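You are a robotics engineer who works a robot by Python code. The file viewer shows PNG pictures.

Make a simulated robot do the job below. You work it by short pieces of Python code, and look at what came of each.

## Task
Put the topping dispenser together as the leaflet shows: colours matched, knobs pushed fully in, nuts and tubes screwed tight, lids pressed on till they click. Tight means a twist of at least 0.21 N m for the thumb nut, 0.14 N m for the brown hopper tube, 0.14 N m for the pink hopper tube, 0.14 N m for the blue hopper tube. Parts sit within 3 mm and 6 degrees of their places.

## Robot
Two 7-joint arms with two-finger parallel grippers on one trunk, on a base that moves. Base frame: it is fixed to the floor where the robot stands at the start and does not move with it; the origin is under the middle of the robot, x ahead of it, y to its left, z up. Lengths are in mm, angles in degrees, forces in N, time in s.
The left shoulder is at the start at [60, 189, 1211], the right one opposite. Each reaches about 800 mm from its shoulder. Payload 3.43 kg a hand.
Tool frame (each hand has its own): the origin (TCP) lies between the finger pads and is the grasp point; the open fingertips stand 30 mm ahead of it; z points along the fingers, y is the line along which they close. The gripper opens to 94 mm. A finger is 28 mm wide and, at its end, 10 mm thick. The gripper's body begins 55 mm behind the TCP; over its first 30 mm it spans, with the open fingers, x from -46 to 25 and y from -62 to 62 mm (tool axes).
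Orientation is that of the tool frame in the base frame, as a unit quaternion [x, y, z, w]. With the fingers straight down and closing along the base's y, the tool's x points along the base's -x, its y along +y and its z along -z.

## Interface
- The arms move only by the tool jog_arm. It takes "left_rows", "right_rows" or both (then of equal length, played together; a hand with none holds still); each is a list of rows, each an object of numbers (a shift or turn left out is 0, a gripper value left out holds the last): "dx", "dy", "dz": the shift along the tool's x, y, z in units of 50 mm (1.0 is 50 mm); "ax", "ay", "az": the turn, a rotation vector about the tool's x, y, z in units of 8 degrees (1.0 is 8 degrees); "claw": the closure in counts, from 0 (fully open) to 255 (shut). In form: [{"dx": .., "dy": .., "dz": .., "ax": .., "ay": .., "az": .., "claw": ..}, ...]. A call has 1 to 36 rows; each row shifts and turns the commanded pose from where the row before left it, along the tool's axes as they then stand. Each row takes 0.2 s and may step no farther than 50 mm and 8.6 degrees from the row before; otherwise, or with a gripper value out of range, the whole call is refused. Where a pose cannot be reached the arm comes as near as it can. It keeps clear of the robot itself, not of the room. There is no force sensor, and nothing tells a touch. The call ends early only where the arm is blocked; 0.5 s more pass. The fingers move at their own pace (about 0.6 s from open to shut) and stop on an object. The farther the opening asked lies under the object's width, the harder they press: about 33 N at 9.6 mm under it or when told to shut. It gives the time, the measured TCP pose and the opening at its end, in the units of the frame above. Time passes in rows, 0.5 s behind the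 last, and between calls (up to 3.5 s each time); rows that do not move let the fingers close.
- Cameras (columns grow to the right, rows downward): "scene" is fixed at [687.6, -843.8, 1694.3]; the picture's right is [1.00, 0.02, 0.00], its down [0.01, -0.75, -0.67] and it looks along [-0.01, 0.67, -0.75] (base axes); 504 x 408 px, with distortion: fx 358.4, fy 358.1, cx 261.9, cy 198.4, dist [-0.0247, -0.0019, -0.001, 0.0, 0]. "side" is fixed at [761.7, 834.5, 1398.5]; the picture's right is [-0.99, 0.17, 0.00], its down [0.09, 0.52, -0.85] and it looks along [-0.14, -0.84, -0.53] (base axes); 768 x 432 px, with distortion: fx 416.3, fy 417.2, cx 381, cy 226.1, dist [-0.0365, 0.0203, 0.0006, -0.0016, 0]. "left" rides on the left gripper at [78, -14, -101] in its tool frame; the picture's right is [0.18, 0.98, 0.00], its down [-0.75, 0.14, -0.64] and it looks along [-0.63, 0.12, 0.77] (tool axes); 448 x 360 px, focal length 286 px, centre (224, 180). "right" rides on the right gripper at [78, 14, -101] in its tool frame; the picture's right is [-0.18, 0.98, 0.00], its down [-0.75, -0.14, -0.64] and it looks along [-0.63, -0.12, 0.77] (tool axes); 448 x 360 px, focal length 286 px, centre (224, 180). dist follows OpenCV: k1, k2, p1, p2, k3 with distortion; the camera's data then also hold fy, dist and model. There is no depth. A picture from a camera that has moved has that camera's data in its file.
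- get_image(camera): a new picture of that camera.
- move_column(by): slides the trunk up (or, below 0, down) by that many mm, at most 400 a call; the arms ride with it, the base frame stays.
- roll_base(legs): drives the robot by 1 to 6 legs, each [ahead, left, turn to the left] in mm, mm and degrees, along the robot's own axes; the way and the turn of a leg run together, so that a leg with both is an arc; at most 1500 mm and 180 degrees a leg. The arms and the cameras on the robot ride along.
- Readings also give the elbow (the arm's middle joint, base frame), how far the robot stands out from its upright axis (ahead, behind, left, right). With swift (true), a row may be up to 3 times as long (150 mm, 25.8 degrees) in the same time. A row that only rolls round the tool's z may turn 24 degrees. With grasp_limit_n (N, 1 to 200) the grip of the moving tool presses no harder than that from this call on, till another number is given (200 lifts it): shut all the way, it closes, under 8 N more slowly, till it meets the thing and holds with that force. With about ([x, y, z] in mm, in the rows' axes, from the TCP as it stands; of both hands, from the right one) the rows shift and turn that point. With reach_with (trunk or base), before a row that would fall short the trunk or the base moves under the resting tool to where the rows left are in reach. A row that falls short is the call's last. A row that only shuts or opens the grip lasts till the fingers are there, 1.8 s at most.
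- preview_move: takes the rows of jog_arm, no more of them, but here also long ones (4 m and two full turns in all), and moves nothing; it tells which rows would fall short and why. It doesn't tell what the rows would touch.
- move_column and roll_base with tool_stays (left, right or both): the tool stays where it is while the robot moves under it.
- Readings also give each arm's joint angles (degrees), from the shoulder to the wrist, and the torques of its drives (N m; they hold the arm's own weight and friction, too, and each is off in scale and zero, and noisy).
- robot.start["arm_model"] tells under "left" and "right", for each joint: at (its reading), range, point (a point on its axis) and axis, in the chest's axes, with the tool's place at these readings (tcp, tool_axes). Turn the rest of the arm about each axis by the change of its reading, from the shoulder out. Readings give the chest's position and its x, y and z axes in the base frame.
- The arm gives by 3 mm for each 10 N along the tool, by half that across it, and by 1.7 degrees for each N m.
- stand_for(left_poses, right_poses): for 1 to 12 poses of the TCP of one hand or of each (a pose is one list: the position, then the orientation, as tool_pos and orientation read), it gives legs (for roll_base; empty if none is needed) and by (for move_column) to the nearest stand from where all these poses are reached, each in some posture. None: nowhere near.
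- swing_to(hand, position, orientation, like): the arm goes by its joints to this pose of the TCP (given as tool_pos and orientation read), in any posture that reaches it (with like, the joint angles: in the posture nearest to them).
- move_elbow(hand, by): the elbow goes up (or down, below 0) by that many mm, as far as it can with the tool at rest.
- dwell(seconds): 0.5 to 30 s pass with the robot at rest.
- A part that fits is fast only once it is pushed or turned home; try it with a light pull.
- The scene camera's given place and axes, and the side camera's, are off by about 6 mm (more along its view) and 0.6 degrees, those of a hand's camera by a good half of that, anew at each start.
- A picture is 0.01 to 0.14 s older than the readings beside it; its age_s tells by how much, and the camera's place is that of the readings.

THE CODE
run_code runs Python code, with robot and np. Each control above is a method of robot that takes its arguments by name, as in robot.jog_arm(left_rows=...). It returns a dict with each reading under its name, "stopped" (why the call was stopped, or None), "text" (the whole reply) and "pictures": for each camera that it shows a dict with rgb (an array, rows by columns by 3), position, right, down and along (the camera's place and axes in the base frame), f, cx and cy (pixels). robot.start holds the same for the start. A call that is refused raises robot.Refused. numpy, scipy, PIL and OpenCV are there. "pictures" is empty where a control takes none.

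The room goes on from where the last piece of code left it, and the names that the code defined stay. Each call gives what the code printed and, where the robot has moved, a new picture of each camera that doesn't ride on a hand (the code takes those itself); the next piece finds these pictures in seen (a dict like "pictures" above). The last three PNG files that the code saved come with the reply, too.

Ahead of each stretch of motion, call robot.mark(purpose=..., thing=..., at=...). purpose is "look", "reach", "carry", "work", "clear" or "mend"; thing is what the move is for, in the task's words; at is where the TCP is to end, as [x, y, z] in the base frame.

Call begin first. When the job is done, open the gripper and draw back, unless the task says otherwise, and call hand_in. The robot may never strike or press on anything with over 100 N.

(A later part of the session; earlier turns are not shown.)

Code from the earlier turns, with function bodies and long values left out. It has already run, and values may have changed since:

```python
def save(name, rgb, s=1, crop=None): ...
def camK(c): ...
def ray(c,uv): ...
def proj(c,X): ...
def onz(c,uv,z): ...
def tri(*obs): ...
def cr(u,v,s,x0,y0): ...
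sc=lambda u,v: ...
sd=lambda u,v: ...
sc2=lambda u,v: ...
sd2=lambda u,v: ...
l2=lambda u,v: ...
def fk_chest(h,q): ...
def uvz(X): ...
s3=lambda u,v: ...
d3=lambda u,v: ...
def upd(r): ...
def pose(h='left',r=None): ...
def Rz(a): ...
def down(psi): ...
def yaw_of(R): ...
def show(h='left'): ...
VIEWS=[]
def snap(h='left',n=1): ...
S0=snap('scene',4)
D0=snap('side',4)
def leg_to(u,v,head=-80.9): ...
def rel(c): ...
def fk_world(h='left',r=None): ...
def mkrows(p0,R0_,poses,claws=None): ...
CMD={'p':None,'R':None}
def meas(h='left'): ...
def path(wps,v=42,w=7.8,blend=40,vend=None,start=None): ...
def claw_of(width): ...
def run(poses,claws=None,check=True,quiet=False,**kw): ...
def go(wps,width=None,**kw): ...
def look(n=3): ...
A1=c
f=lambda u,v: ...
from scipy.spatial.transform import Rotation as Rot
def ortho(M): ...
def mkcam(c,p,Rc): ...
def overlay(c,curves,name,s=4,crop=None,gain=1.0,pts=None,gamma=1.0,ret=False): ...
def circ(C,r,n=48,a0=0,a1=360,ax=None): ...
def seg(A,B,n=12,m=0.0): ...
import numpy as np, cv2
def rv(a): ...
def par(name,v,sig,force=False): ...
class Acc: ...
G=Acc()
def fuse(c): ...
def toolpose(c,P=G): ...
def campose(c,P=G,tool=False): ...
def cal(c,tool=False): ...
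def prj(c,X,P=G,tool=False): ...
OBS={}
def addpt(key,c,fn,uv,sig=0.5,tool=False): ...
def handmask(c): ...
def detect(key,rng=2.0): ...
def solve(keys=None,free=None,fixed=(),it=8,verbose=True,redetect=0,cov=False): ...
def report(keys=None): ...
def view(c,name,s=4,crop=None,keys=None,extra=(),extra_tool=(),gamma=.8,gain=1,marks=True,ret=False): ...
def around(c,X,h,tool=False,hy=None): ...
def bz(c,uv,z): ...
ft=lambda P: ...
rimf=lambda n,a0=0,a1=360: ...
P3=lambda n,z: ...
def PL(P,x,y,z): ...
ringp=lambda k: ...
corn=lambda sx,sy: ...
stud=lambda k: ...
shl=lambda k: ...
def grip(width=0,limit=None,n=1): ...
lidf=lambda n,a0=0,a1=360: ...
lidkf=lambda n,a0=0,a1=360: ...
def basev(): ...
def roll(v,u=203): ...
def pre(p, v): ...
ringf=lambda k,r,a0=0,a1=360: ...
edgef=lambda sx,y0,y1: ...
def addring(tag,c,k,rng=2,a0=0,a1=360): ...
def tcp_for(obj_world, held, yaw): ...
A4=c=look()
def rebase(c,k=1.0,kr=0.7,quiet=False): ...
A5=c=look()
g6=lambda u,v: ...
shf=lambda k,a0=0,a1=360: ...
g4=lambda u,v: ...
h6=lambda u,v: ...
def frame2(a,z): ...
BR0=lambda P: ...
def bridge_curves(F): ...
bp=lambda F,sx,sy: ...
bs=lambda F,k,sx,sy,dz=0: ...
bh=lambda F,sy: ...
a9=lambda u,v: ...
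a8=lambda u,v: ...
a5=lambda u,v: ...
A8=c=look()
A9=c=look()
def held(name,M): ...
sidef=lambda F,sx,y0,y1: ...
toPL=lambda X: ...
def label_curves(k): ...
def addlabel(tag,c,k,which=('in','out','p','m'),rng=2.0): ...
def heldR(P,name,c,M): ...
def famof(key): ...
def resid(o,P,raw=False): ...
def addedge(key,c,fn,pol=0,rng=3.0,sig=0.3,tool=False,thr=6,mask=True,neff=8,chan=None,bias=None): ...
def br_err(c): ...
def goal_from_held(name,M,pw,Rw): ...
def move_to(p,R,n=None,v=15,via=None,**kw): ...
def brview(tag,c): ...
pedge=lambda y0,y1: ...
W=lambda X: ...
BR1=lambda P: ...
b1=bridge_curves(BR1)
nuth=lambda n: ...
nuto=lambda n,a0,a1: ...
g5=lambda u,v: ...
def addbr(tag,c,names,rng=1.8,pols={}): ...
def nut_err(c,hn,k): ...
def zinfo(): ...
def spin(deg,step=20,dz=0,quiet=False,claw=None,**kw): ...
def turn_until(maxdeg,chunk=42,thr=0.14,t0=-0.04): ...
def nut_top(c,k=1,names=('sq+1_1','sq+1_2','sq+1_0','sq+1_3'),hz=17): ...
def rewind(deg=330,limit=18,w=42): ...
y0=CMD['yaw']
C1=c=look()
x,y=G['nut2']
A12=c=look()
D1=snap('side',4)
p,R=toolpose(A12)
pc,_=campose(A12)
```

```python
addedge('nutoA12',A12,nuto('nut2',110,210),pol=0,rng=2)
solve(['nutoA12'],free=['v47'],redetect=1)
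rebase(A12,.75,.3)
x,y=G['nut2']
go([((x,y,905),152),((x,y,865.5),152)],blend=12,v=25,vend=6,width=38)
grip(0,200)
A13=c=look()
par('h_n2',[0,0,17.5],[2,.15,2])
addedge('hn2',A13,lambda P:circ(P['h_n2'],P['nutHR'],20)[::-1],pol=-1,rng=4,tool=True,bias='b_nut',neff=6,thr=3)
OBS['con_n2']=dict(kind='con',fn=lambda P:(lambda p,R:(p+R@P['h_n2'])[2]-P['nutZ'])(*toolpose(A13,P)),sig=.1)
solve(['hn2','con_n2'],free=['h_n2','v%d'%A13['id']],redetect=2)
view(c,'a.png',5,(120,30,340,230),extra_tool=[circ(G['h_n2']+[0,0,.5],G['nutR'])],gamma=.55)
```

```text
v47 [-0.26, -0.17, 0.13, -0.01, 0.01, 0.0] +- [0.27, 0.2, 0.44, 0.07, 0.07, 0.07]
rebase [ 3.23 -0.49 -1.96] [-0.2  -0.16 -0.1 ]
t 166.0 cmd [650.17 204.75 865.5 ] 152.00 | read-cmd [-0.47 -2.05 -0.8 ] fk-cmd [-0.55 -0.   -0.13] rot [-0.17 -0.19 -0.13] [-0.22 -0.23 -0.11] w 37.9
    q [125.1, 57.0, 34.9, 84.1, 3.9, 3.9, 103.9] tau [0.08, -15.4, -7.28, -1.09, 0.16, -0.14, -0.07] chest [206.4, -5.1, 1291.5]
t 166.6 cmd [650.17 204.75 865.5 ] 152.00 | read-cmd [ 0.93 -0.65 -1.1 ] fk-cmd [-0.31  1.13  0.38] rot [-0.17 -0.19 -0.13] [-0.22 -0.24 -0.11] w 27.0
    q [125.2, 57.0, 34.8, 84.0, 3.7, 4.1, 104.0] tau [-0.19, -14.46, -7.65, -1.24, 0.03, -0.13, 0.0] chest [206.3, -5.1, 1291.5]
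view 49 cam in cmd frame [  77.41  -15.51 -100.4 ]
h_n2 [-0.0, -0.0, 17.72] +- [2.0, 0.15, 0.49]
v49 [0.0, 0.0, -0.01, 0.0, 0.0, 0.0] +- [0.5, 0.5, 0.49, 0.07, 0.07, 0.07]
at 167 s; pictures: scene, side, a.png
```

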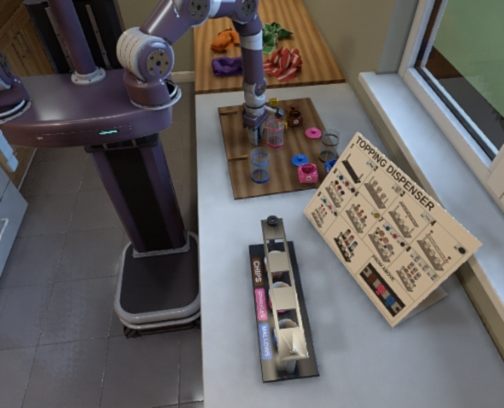

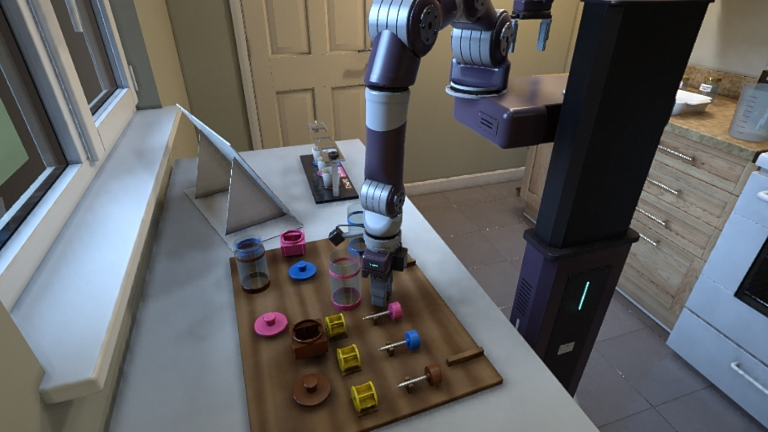

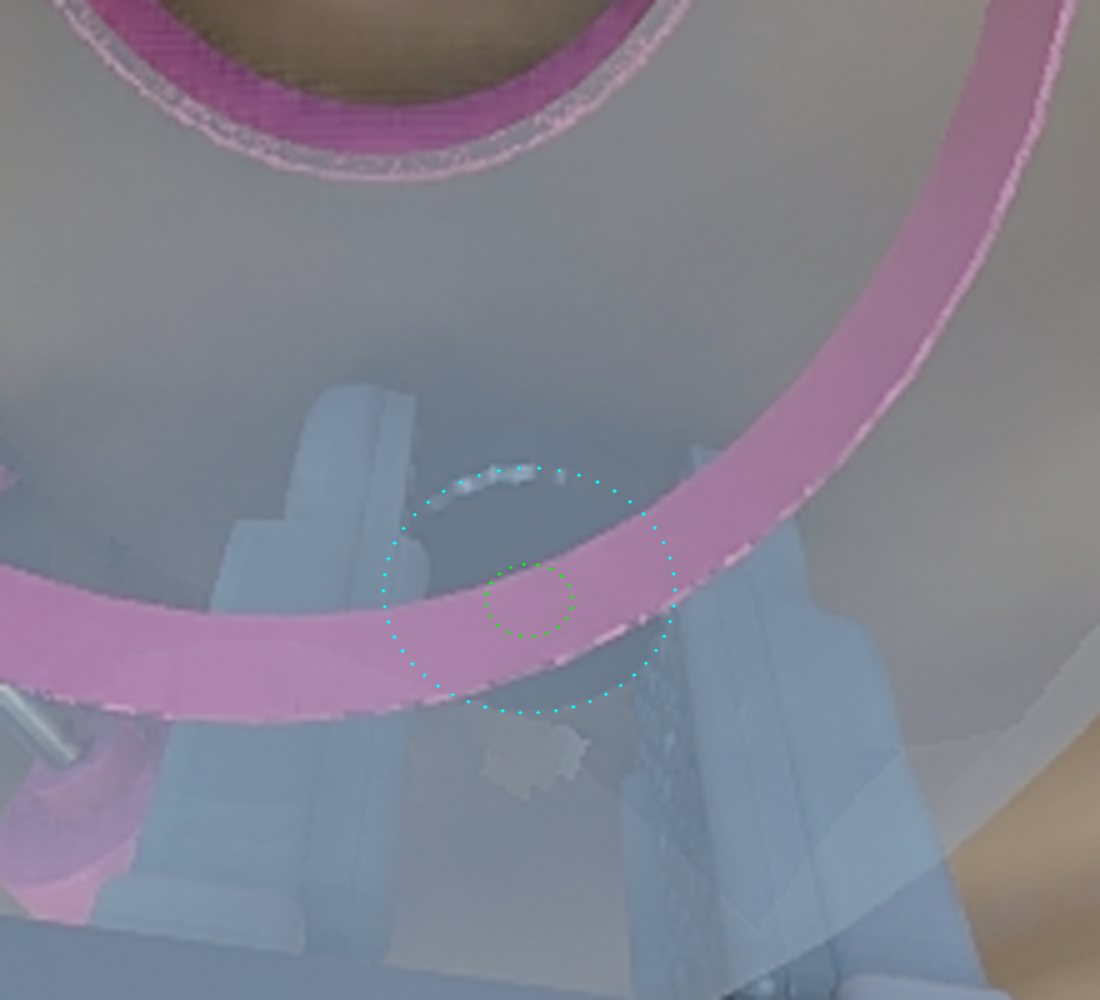

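```python
NH=16.0
t=tcp_for(stud(-1)(G)+[0,0,38],G['h_n2']+[0,0,NH],117)
robot.mark(purpose='carry',thing='thumb nut',at=[float(t[0]),float(t[1]),985])
x,y,_=CMD['p']
go([((x,y,1010),152),((670,0,1035),140),(pre(t,-250),117)],blend=45,vend=8)
roll(-250)
C2=c=look()
addedge('hn2',C2,lambda P:circ(P['h_n2'],P['nutHR'],20)[::-1],pol=-1,rng=4,tool=True,bias='b_nut',neff=6,thr=3)
solve(['hn2','con_n2'],free=['h_n2','v%d'%A13['id']],redetect=2)
view(c,'a.png',4,(90,0,370,230),extra=[v[0](G) for v in b1.values()]+[circ(stud(-1)(G),2.8,12)],gamma=.65)
```

```text
t 171.8 cmd [ 714.39 -390.85 1033.35] 117.00 | read-cmd [-1.59 -1.05  0.35] fk-cmd [-1.02  0.94  1.76] rot [-0.06 -0.1   0.07] [-0.13 -0.1  -0.  ] w 27.0
    q [32.4, 47.9, 17.3, 76.8, 0.0, 37.8, 165.6] tau [0.17, -17.37, -9.98, -3.51, 0.07, -0.1, -0.05] chest [206.7, -8.1, 1290.4]
t 174.2 rolled [211.4, -2.4, -0.2] base uv [ 196.26 -251.71] -81.2 cmd [ 742.58 -599.23 1033.35] 116.77 zread 1035.2 1035.969624091032 w 27.0
view 50 cam in cmd frame [  77.01  -16.84 -103.65]
h_n2 [-0.04, 0.01, 17.75] +- [0.31, 0.09, 0.45]
v49 [0.0, 0.0, 0.02, -0.0, -0.0, 0.0] +- [0.5, 0.5, 0.44, 0.07, 0.07, 0.07]
at 174 s; pictures: scene, side, a.png
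```

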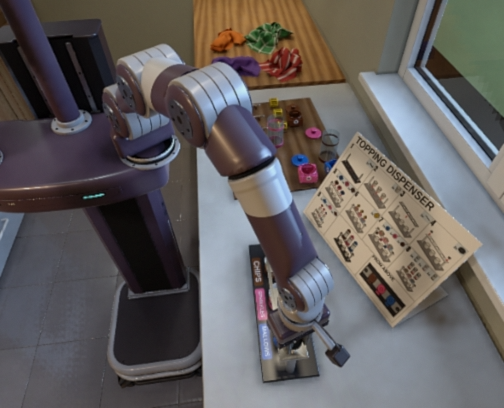

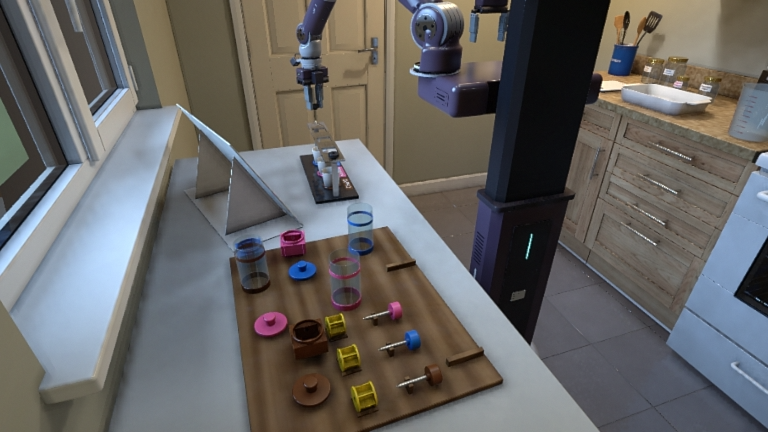

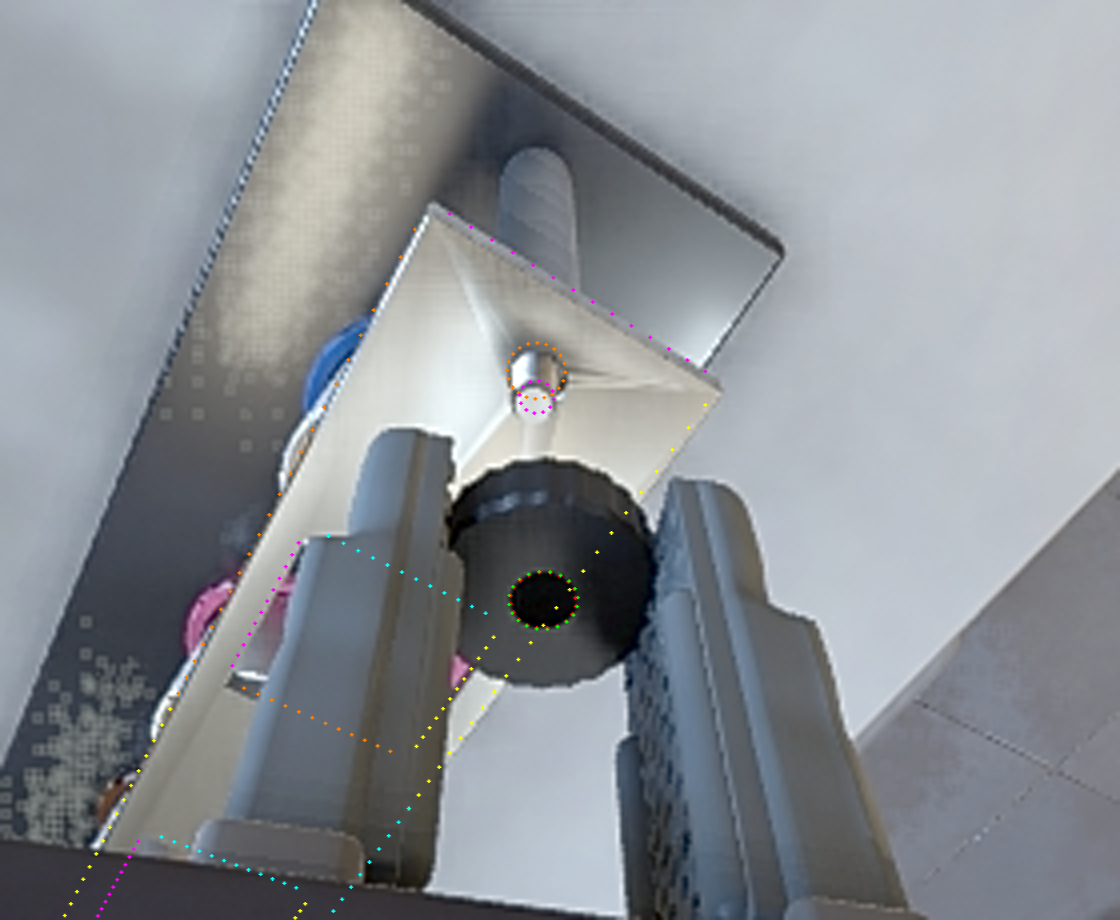

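```python
par('br2',G['br1'],[.7,.7,.25])
BR2=lambda P:frame2(P['br2'],P['shZ']+P['brT']); b2=bridge_curves(BR2)
def addbr(tag,c,names,rng=1.8):
    for k in names:
        addedge('br_'+tag+k,c,b2[k][0],pol=0,rng=rng,neff=3); OBS['br_'+tag+k]['bias']=None
g4b=lambda u,v:cr(u,v,4,90,0)
addpt('pl_C2stud',C2,stud(-1),g4b(535,402),.3); addpt('pl_C2c',C2,corn(-1,-1),g4b(786,258),.7)
addpt('br_C2c1',C2,bp(BR2,1,-1),g4b(430,215),.6); addpt('br_C2c2',C2,bp(BR2,-1,-1),g4b(722,393),.5)
addedge('peC2',C2,pedge(-175,-60),pol=-1,rng=1.5,neff=4,sig=.4)
addbr('C1',C1,['sq+1_0','sq+1_1','sq+1_2','sq+1_3']); addlabel('V45',VIEWS[45],1); addlabel('V45',VIEWS[45],0); addbr('V45',VIEWS[45],['sq+1_1','sq+1_2','sq+1_3','sq+1_0'])
solve(redetect=1,verbose=['he','br1','br2','plate','postY','studZ','v50','h_n2']); report(['pl_C2','br_C2','peC2'])
nut_err(C2,'h_n2',-1)
rebase(C2,.9,.4)
t=tcp_for(stud(-1)(G)+[0,0,4],G['h_n2']+[0,0,NH],117)
move_to(t,down(117))
C3=c=look(); nut_err(c,'h_n2',-1)
view(c,'a.png',4,(90,0,370,230),extra=[v[0](G) for v in b2.values()],gamma=.65)
```

```text
br1 [725.55, -435.67, 6.8] +- [0.21, 0.17, 0.08]
br2 [725.1, -435.33, 6.81] +- [0.2, 0.22, 0.08]
h_n2 [0.15, 0.03, 17.6] +- [0.37, 0.1, 0.63]
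he [2.03, -2.2, -2.92, 0.04, 0.07, -0.37] +- [0.19, 0.13, 0.41, 0.03, 0.04, 0.04]
plate [726.08, -436.04, 6.85] +- [0.13, 0.13, 0.04]
plateD [183.88, 64.36] +- [0.25, 0.2]
plateE [63.44] +- [0.11]
plateZ [832.45] +- [0.47]
postY [164.99] +- [0.16]
studZ [961.51] +- [0.49]
v50 [0.29, -0.65, -0.39, -0.03, -0.0, 0.02] +- [0.27, 0.31, 0.43, 0.07, 0.06, 0.07]
pl_C2stud [-0.1, 0.0]
pl_C2c [-0.3, -0.8]
br_C2c1 [0.2, -0.4]
br_C2c2 [0.0, -0.1]
peC2 n=38 mean 0.51 rms 0.83
nut bottom - stud top [-1.96  0.53 40.  ] tilt [ 0.03 -0.13]
rebase [1.17 0.13 1.76] [-0.13 -0.03  0.16]
t 175.3 cmd [ 745.73 -599.71  999.11] 117.00 | read-cmd [ 0.37 -0.59 -0.61] fk-cmd [-1.63 -0.01  0.98] rot [-0.06 -0.1  -0.03] [-0.02 -0.07 -0.16] w 27.0
    q [32.5, 52.7, 18.2, 74.0, -0.1, 35.0, 165.5] tau [0.08, -17.77, -9.77, -3.3, 0.07, -0.14, -0.06] chest [236.6, -217.3, 1291.2]
view 51 cam in cmd frame [  77.46  -14.6  -101.29]
nut bottom - stud top [0.14 0.09 3.91] tilt [ 0.07 -0.03]
at 175 s; pictures: scene, side, a.png
```

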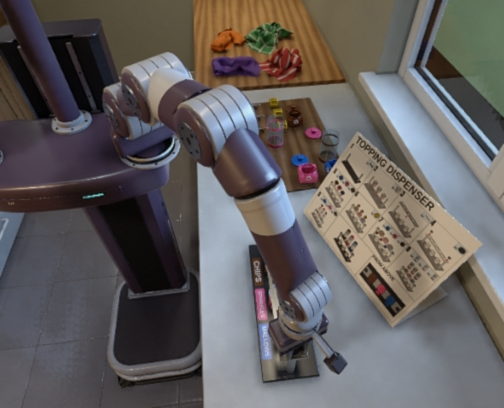

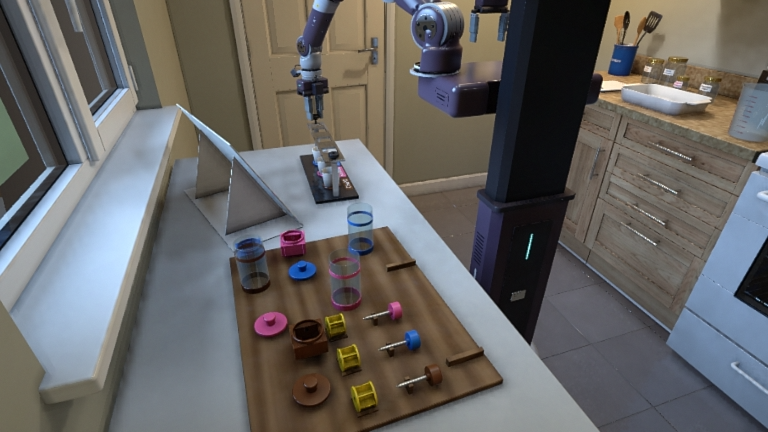

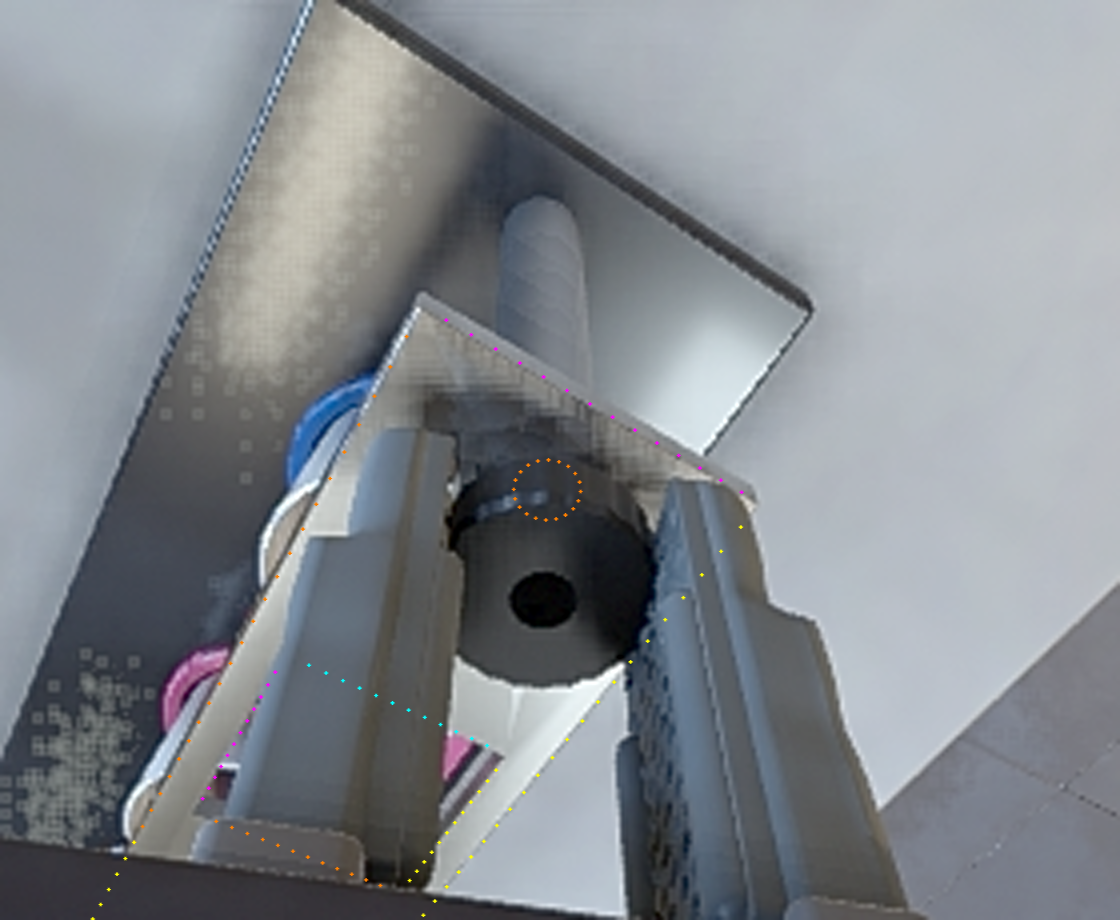

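```python
addpt('br_C3c1',C3,bp(BR2,1,-1),g4b(418,306),.6); addpt('pl_C3c',C3,corn(-1,-1),g4b(815,315),.7); addpt('br_C3s',C3,bs(BR2,-1,-1,-1),g4b(506,757),.6)
addedge('br_C3side',C3,lambda P:seg(BR2(P)(-P['brD'][1],-70),BR2(P)(-P['brD'][1],-135),16),rng=2,neff=3); OBS['br_C3side']['bias']=None
solve(['br_C3','pl_C3'],free=['v51'],redetect=1); e=nut_err(C3,'h_n2',-1)
move_to(CMD['p']+[-.7*e[0],-.7*e[1],-e[2]-6.8-2.3],CMD['R'],via=[CMD['p']+[-.7*e[0],-.7*e[1],-1.5]],v=4)
C4=c=look(); nut_err(c,'h_n2',-1)
view(c,'a.png',4,(90,0,370,230),extra=[v[0](G) for v in b2.values()],extra_tool=[circ(G['h_n2'],G['nutHR'],20)],gamma=.65)
```

```text
v51 [-0.34, -0.38, -0.02, -0.01, -0.01, 0.02] +- [0.21, 0.26, 0.39, 0.07, 0.07, 0.07]
nut bottom - stud top [-0.19 -0.3   3.9 ] tilt [ 0.08 -0.05]
t 176.5 cmd [ 745.86 -599.5   986.11] 117.00 | read-cmd [-0.06 -0.2   2.09] fk-cmd [ 0.56 -0.17  2.89] rot [-0.06 -0.1  -0.03] [-0.16 -0.13 -0.18] w 27.0
    q [32.6, 54.3, 18.4, 72.9, 0.0, 34.2, 165.3] tau [0.12, -14.46, -8.62, -2.82, 0.14, -0.12, -0.08] chest [237.6, -216.7, 1290.4]
view 52 cam in cmd frame [  76.7   -15.51 -105.49]
nut bottom - stud top [ 0.67  0.73 -5.97] tilt [ 0.02 -0.13]
at 177 s; pictures: scene, side, a.png
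```

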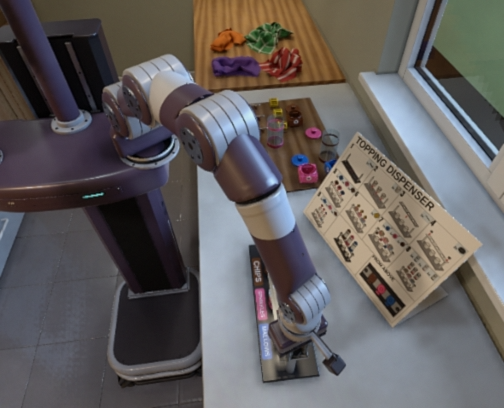

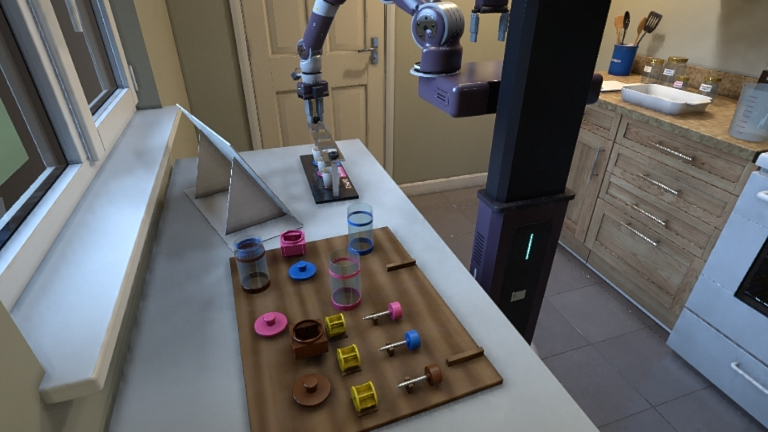

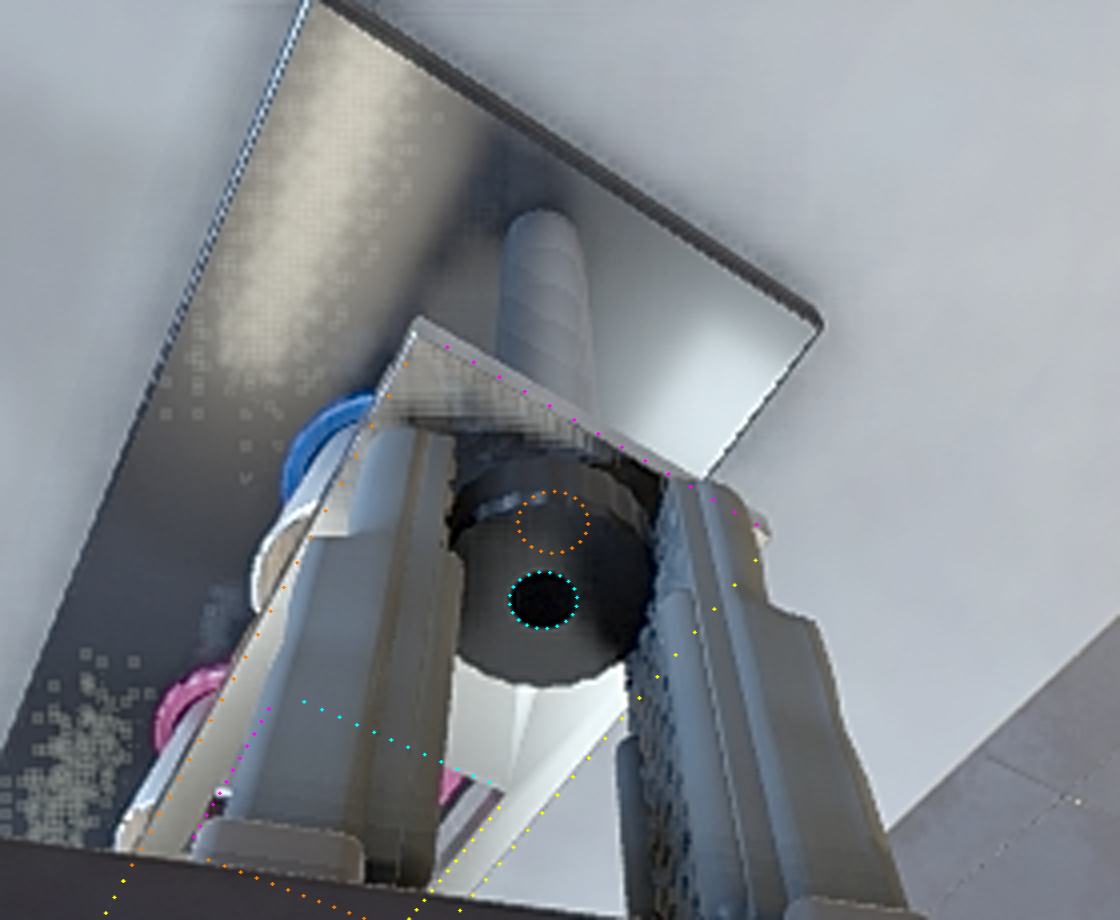

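```python
robot.mark(purpose='work',thing='thumb nut',at=[746,-600,984])
def stroke(deg,dz=0,**kw):
    n=int(np.ceil((deg-8)/22)); rows=[dict(az=1.0,dz=dz/50)]+[dict(az=(deg-8)/n/8) for i in range(n)]
    r=upd(robot.jog_arm(left_rows=rows,**kw))
    CMD['R']=CMD['R']@rv([0,0,deg]); CMD['yaw']-=deg; CMD['p']=CMD['p']+CMD['R'][:,2]*dz
    p,R=pose(); p2,R2=fk_world(); lag=(Rot.from_matrix(R@CMD['R'].T).as_rotvec(degrees=True)[2]+Rot.from_matrix(R2@CMD['R'].T).as_rotvec(degrees=True)[2])/2
    print('t',r['time'],'yaw %.1f'%CMD['yaw'],'lag %.2f'%lag,'z %.1f'%((p[2]+p2[2])/2),'d',(p+p2)/2-CMD['p'],'j7',r['left_joint angles'][6],'tau',r['left_joint torques'],'w',r['left_gripper_width'])
    if r.get('stopped'): raise RuntimeError(r['text'])
    assert abs(r['left_joint torques'][6]+.05)<.17,'torque'
stroke(330)
for dz in(1.0,.8): rewind(); stroke(330,dz)
rewind(); stroke(220,.6); stroke(110)
c=look()
view(c,'a.png',2.5,gamma=.65,extra=[v[0](G) for v in b2.values()])
```

```text
t 180.1 yaw -213.0 lag 0.23 z 987.9 d [ 0.42 -0.42  1.78] j7 -164.2 tau [-0.03, -15.31, -8.95, -3.24, 0.17, -0.29, -0.09] w 27.0
t 185.6 cmd [ 745.86 -599.5   986.11] 117.00 | read-cmd [-0.66  0.1   0.29] fk-cmd [-0.17  0.02  0.05] rot [0.   0.   0.07] [-0.02 -0.06  0.04] w 28.8
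    q [32.6, 52.7, 22.5, 70.1, -0.1, 34.6, 165.6] tau [-1.51, -18.16, -11.37, -4.54, 0.2, -0.35, 0.03] chest [237.9, -217.9, 1290.7]
t 189.5 yaw -213.0 lag -0.36 z 985.3 d [-1.08  0.31  0.21] j7 -164.7 tau [-0.1, -19.29, -11.48, -4.76, -0.06, -0.64, -0.04] w 28.7
t 194.3 cmd [ 745.86 -599.5   985.11] 117.00 | read-cmd [ 0.54 -1.8   0.29] fk-cmd [ 0.57 -1.26  1.48] rot [0.   0.   0.07] [-0.01 -0.06  0.04] w 29.3
    q [32.6, 53.2, 21.5, 70.5, -0.1, 34.7, 165.6] tau [0.09, -18.57, -10.28, -3.63, -0.11, -0.19, -0.01] chest [237.9, -218.4, 1290.6]
t 198.0 yaw -213.0 lag -0.20 z 985.2 d [ 0.17 -0.89  0.93] j7 -164.5 tau [-0.1, -19.1, -10.84, -3.98, 0.29, -0.22, -0.07] w 29.3
t 203.0 cmd [ 745.86 -599.5   984.31] 117.00 | read-cmd [-0.46 -0.9   1.09] fk-cmd [ 0.88 -1.3   1.46] rot [0.16 0.04 0.07] [ 0.03 -0.11 -0.05] w 27.9
    q [32.6, 53.8, 20.6, 71.0, -0.2, 34.5, 165.6] tau [0.47, -17.76, -10.8, -3.97, 0.13, 0.01, -0.11] chest [237.9, -218.4, 1290.9]
t 205.7 yaw -103.0 lag -0.56 z 984.8 d [-0.39 -0.16  1.12] j7 -54.9 tau [-1.65, -18.41, -11.13, -4.31, 0.32, -0.21, -0.07] w 27.2
t 207.3 yaw -213.0 lag -0.23 z 983.9 d [-0.01 -0.27  0.15] j7 -164.3 tau [-1.11, -18.93, -11.74, -4.83, 0.39, -0.53, -0.09] w 27.2
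view 53 cam in cmd frame [  79.16  -15.15 -100.99]
at 207 s; pictures: scene, side, a.png
```

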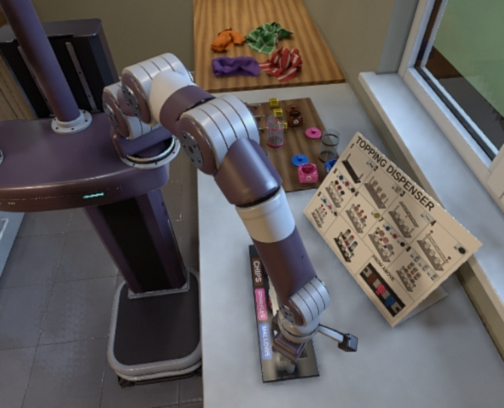

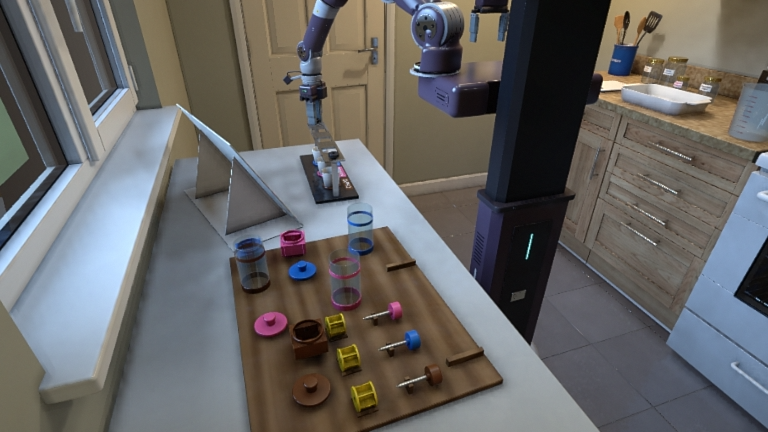

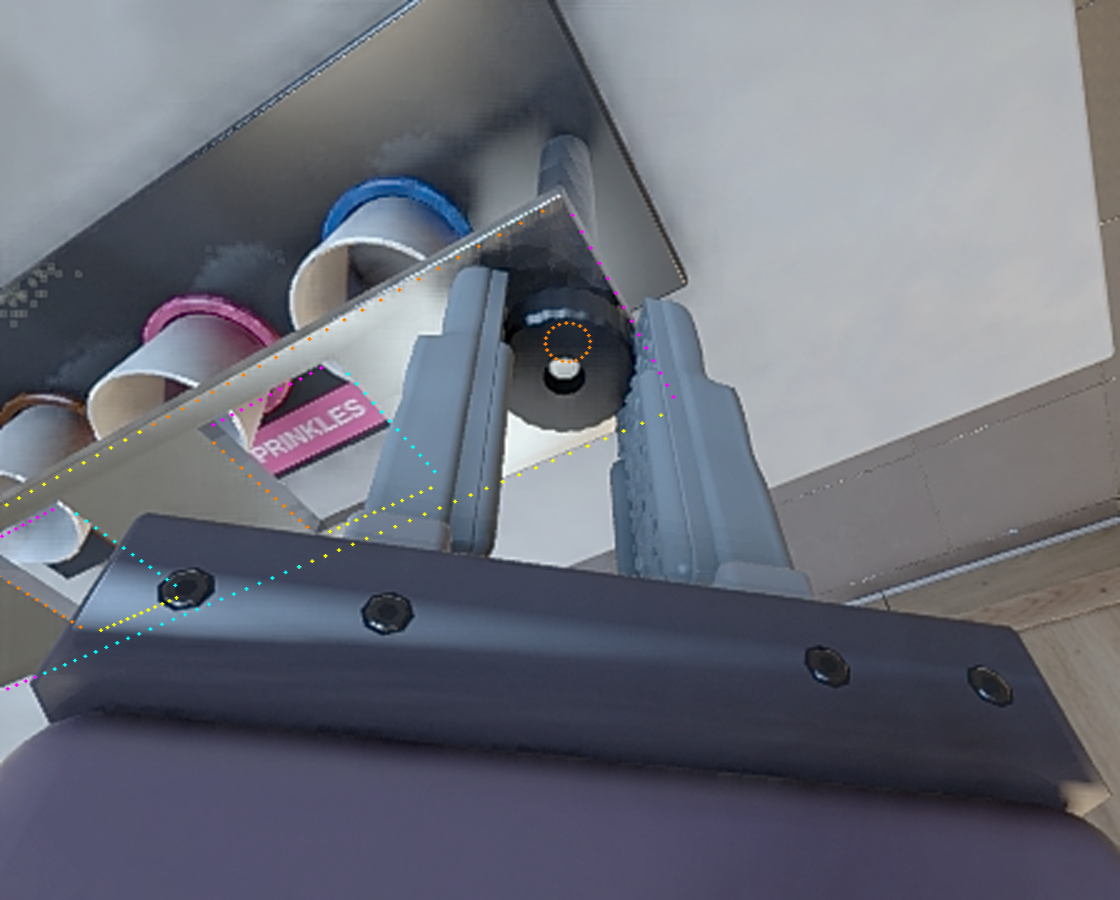

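```python
rewind()
spin(8,dz=.5); tau,lag=spin(88,step=22)
tight=abs(tau+.05)>.12 or turn_until(200,chunk=24,thr=.13,t0=-.05)
print(tight)
if tight:
    for i in range(6):
        tau,lag=spin(6,grasp_limit_n=200)
        if tau<-0.42: break
c=look()
view(c,'a.png',2.5,gamma=.65,extra=[v[0](G) for v in b2.values()]+[fn(G) for k in(0,-1) for fn in label_curves(k).values()])
```

```text
t 212.8 cmd [ 745.86 -599.5   983.71] 117.00 | read-cmd [-0.46 -0.3  -0.91] fk-cmd [-0.49  0.95  0.22] rot [-0.06 -0.1   0.07] [-0.05 -0.08 -0.06] w 28.7
    q [32.6, 54.4, 19.8, 71.6, -0.1, 34.1, 165.5] tau [-0.94, -16.87, -10.45, -4.04, 0.31, -0.31, -0.07] chest [236.9, -216.2, 1290.7]
t 213.5 yaw 109.0 lag -0.28 z 983.4 d [-0.57  0.18  0.15] j7 157.3 tau [-0.25, -17.62, -9.57, -3.23, 0.01, -0.22, -0.05] w 28.7
t 214.9 yaw 21.0 lag -0.56 z 983.3 d [-0.26 -1.72  0.08] j7 69.4 tau [-1.3, -17.88, -10.75, -4.36, 0.31, -0.62, -0.07] w 28.7
t 215.7 yaw -3.0 lag -0.06 z 982.9 d [-0.78 -1.38 -0.27] j7 45.8 tau [-1.4, -17.46, -11.09, -4.68, 0.17, -0.49, -0.17] w 29.0
t 216.8 yaw -27.0 lag -0.33 z 982.8 d [-2.08 -0.05 -0.4 ] j7 21.4 tau [-1.27, -18.47, -11.59, -5.17, -0.01, -1.17, -0.11] w 27.0
t 217.8 yaw -51.0 lag 0.07 z 983.0 d [-0.34 -1.48 -0.16] j7 -2.2 tau [-1.95, -16.87, -10.44, -3.96, 0.32, -0.18, -0.17] w 28.6
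t 218.8 yaw -75.0 lag -0.29 z 983.2 d [-0.2  -1.04 -0.04] j7 -26.8 tau [0.06, -16.75, -10.16, -3.67, 0.2, -0.04, -0.14] w 28.5
t 219.8 yaw -99.0 lag -0.08 z 983.4 d [-0.61 -1.44  0.2 ] j7 -50.5 tau [0.35, -17.24, -9.45, -3.13, -0.44, -0.14, -0.15] w 28.6
t 221.0 yaw -123.0 lag -0.36 z 983.6 d [ 0.19 -1.26  0.38] j7 -74.6 tau [-1.21, -17.92, -10.16, -3.83, 0.25, -0.61, 0.09] w 28.2
True
t 221.5 yaw -129.0 lag 0.51 z 983.7 d [-1.29 -1.22  0.48] j7 -79.9 tau [0.17, -17.42, -9.75, -3.46, -0.05, -0.15, -0.34] w 27.0
t 222.1 yaw -135.0 lag 0.64 z 983.8 d [-1.01 -0.93  0.6 ] j7 -85.7 tau [-0.4, -17.08, -9.66, -3.42, -0.6, -0.18, -0.38] w 26.8
t 222.6 yaw -141.0 lag 1.01 z 984.0 d [-0.89 -1.04  0.8 ] j7 -91.3 tau [-0.59, -16.61, -9.9, -3.33, -0.7, 0.23, -0.56] w 26.9
view 54 cam in cmd frame [  78.31  -16.24 -101.49]
at 223 s; pictures: scene, side, a.png
```

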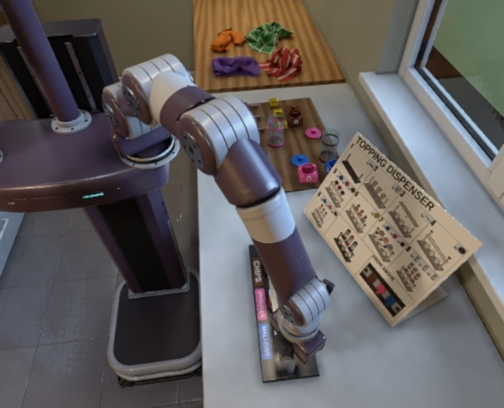

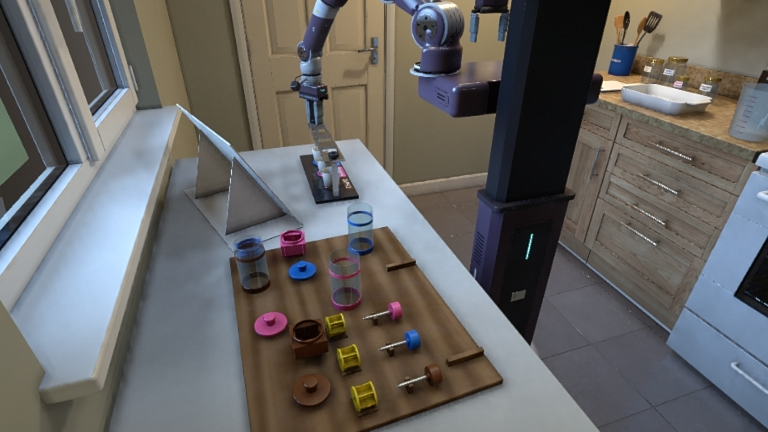

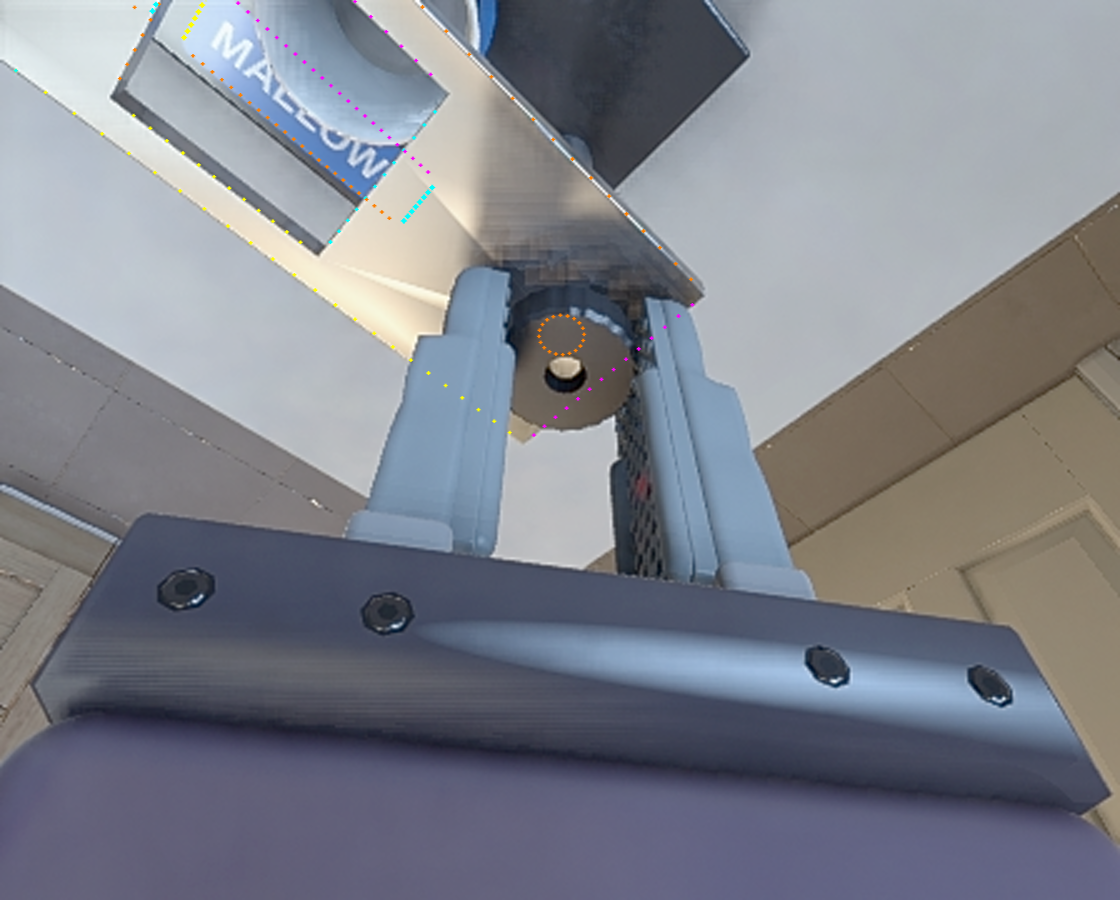

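```python
view(A4,'a.png',8,(300,0,448,105),marks=False,gamma=.6)
view(C1,'b.png',11,(345,145,448,255),marks=False,gamma=.7)
view(A5,'c.png',8,(370,0,448,140),marks=False,gamma=.6)
```

```text
at 223 s; pictures: a.png, b.png, c.png
```

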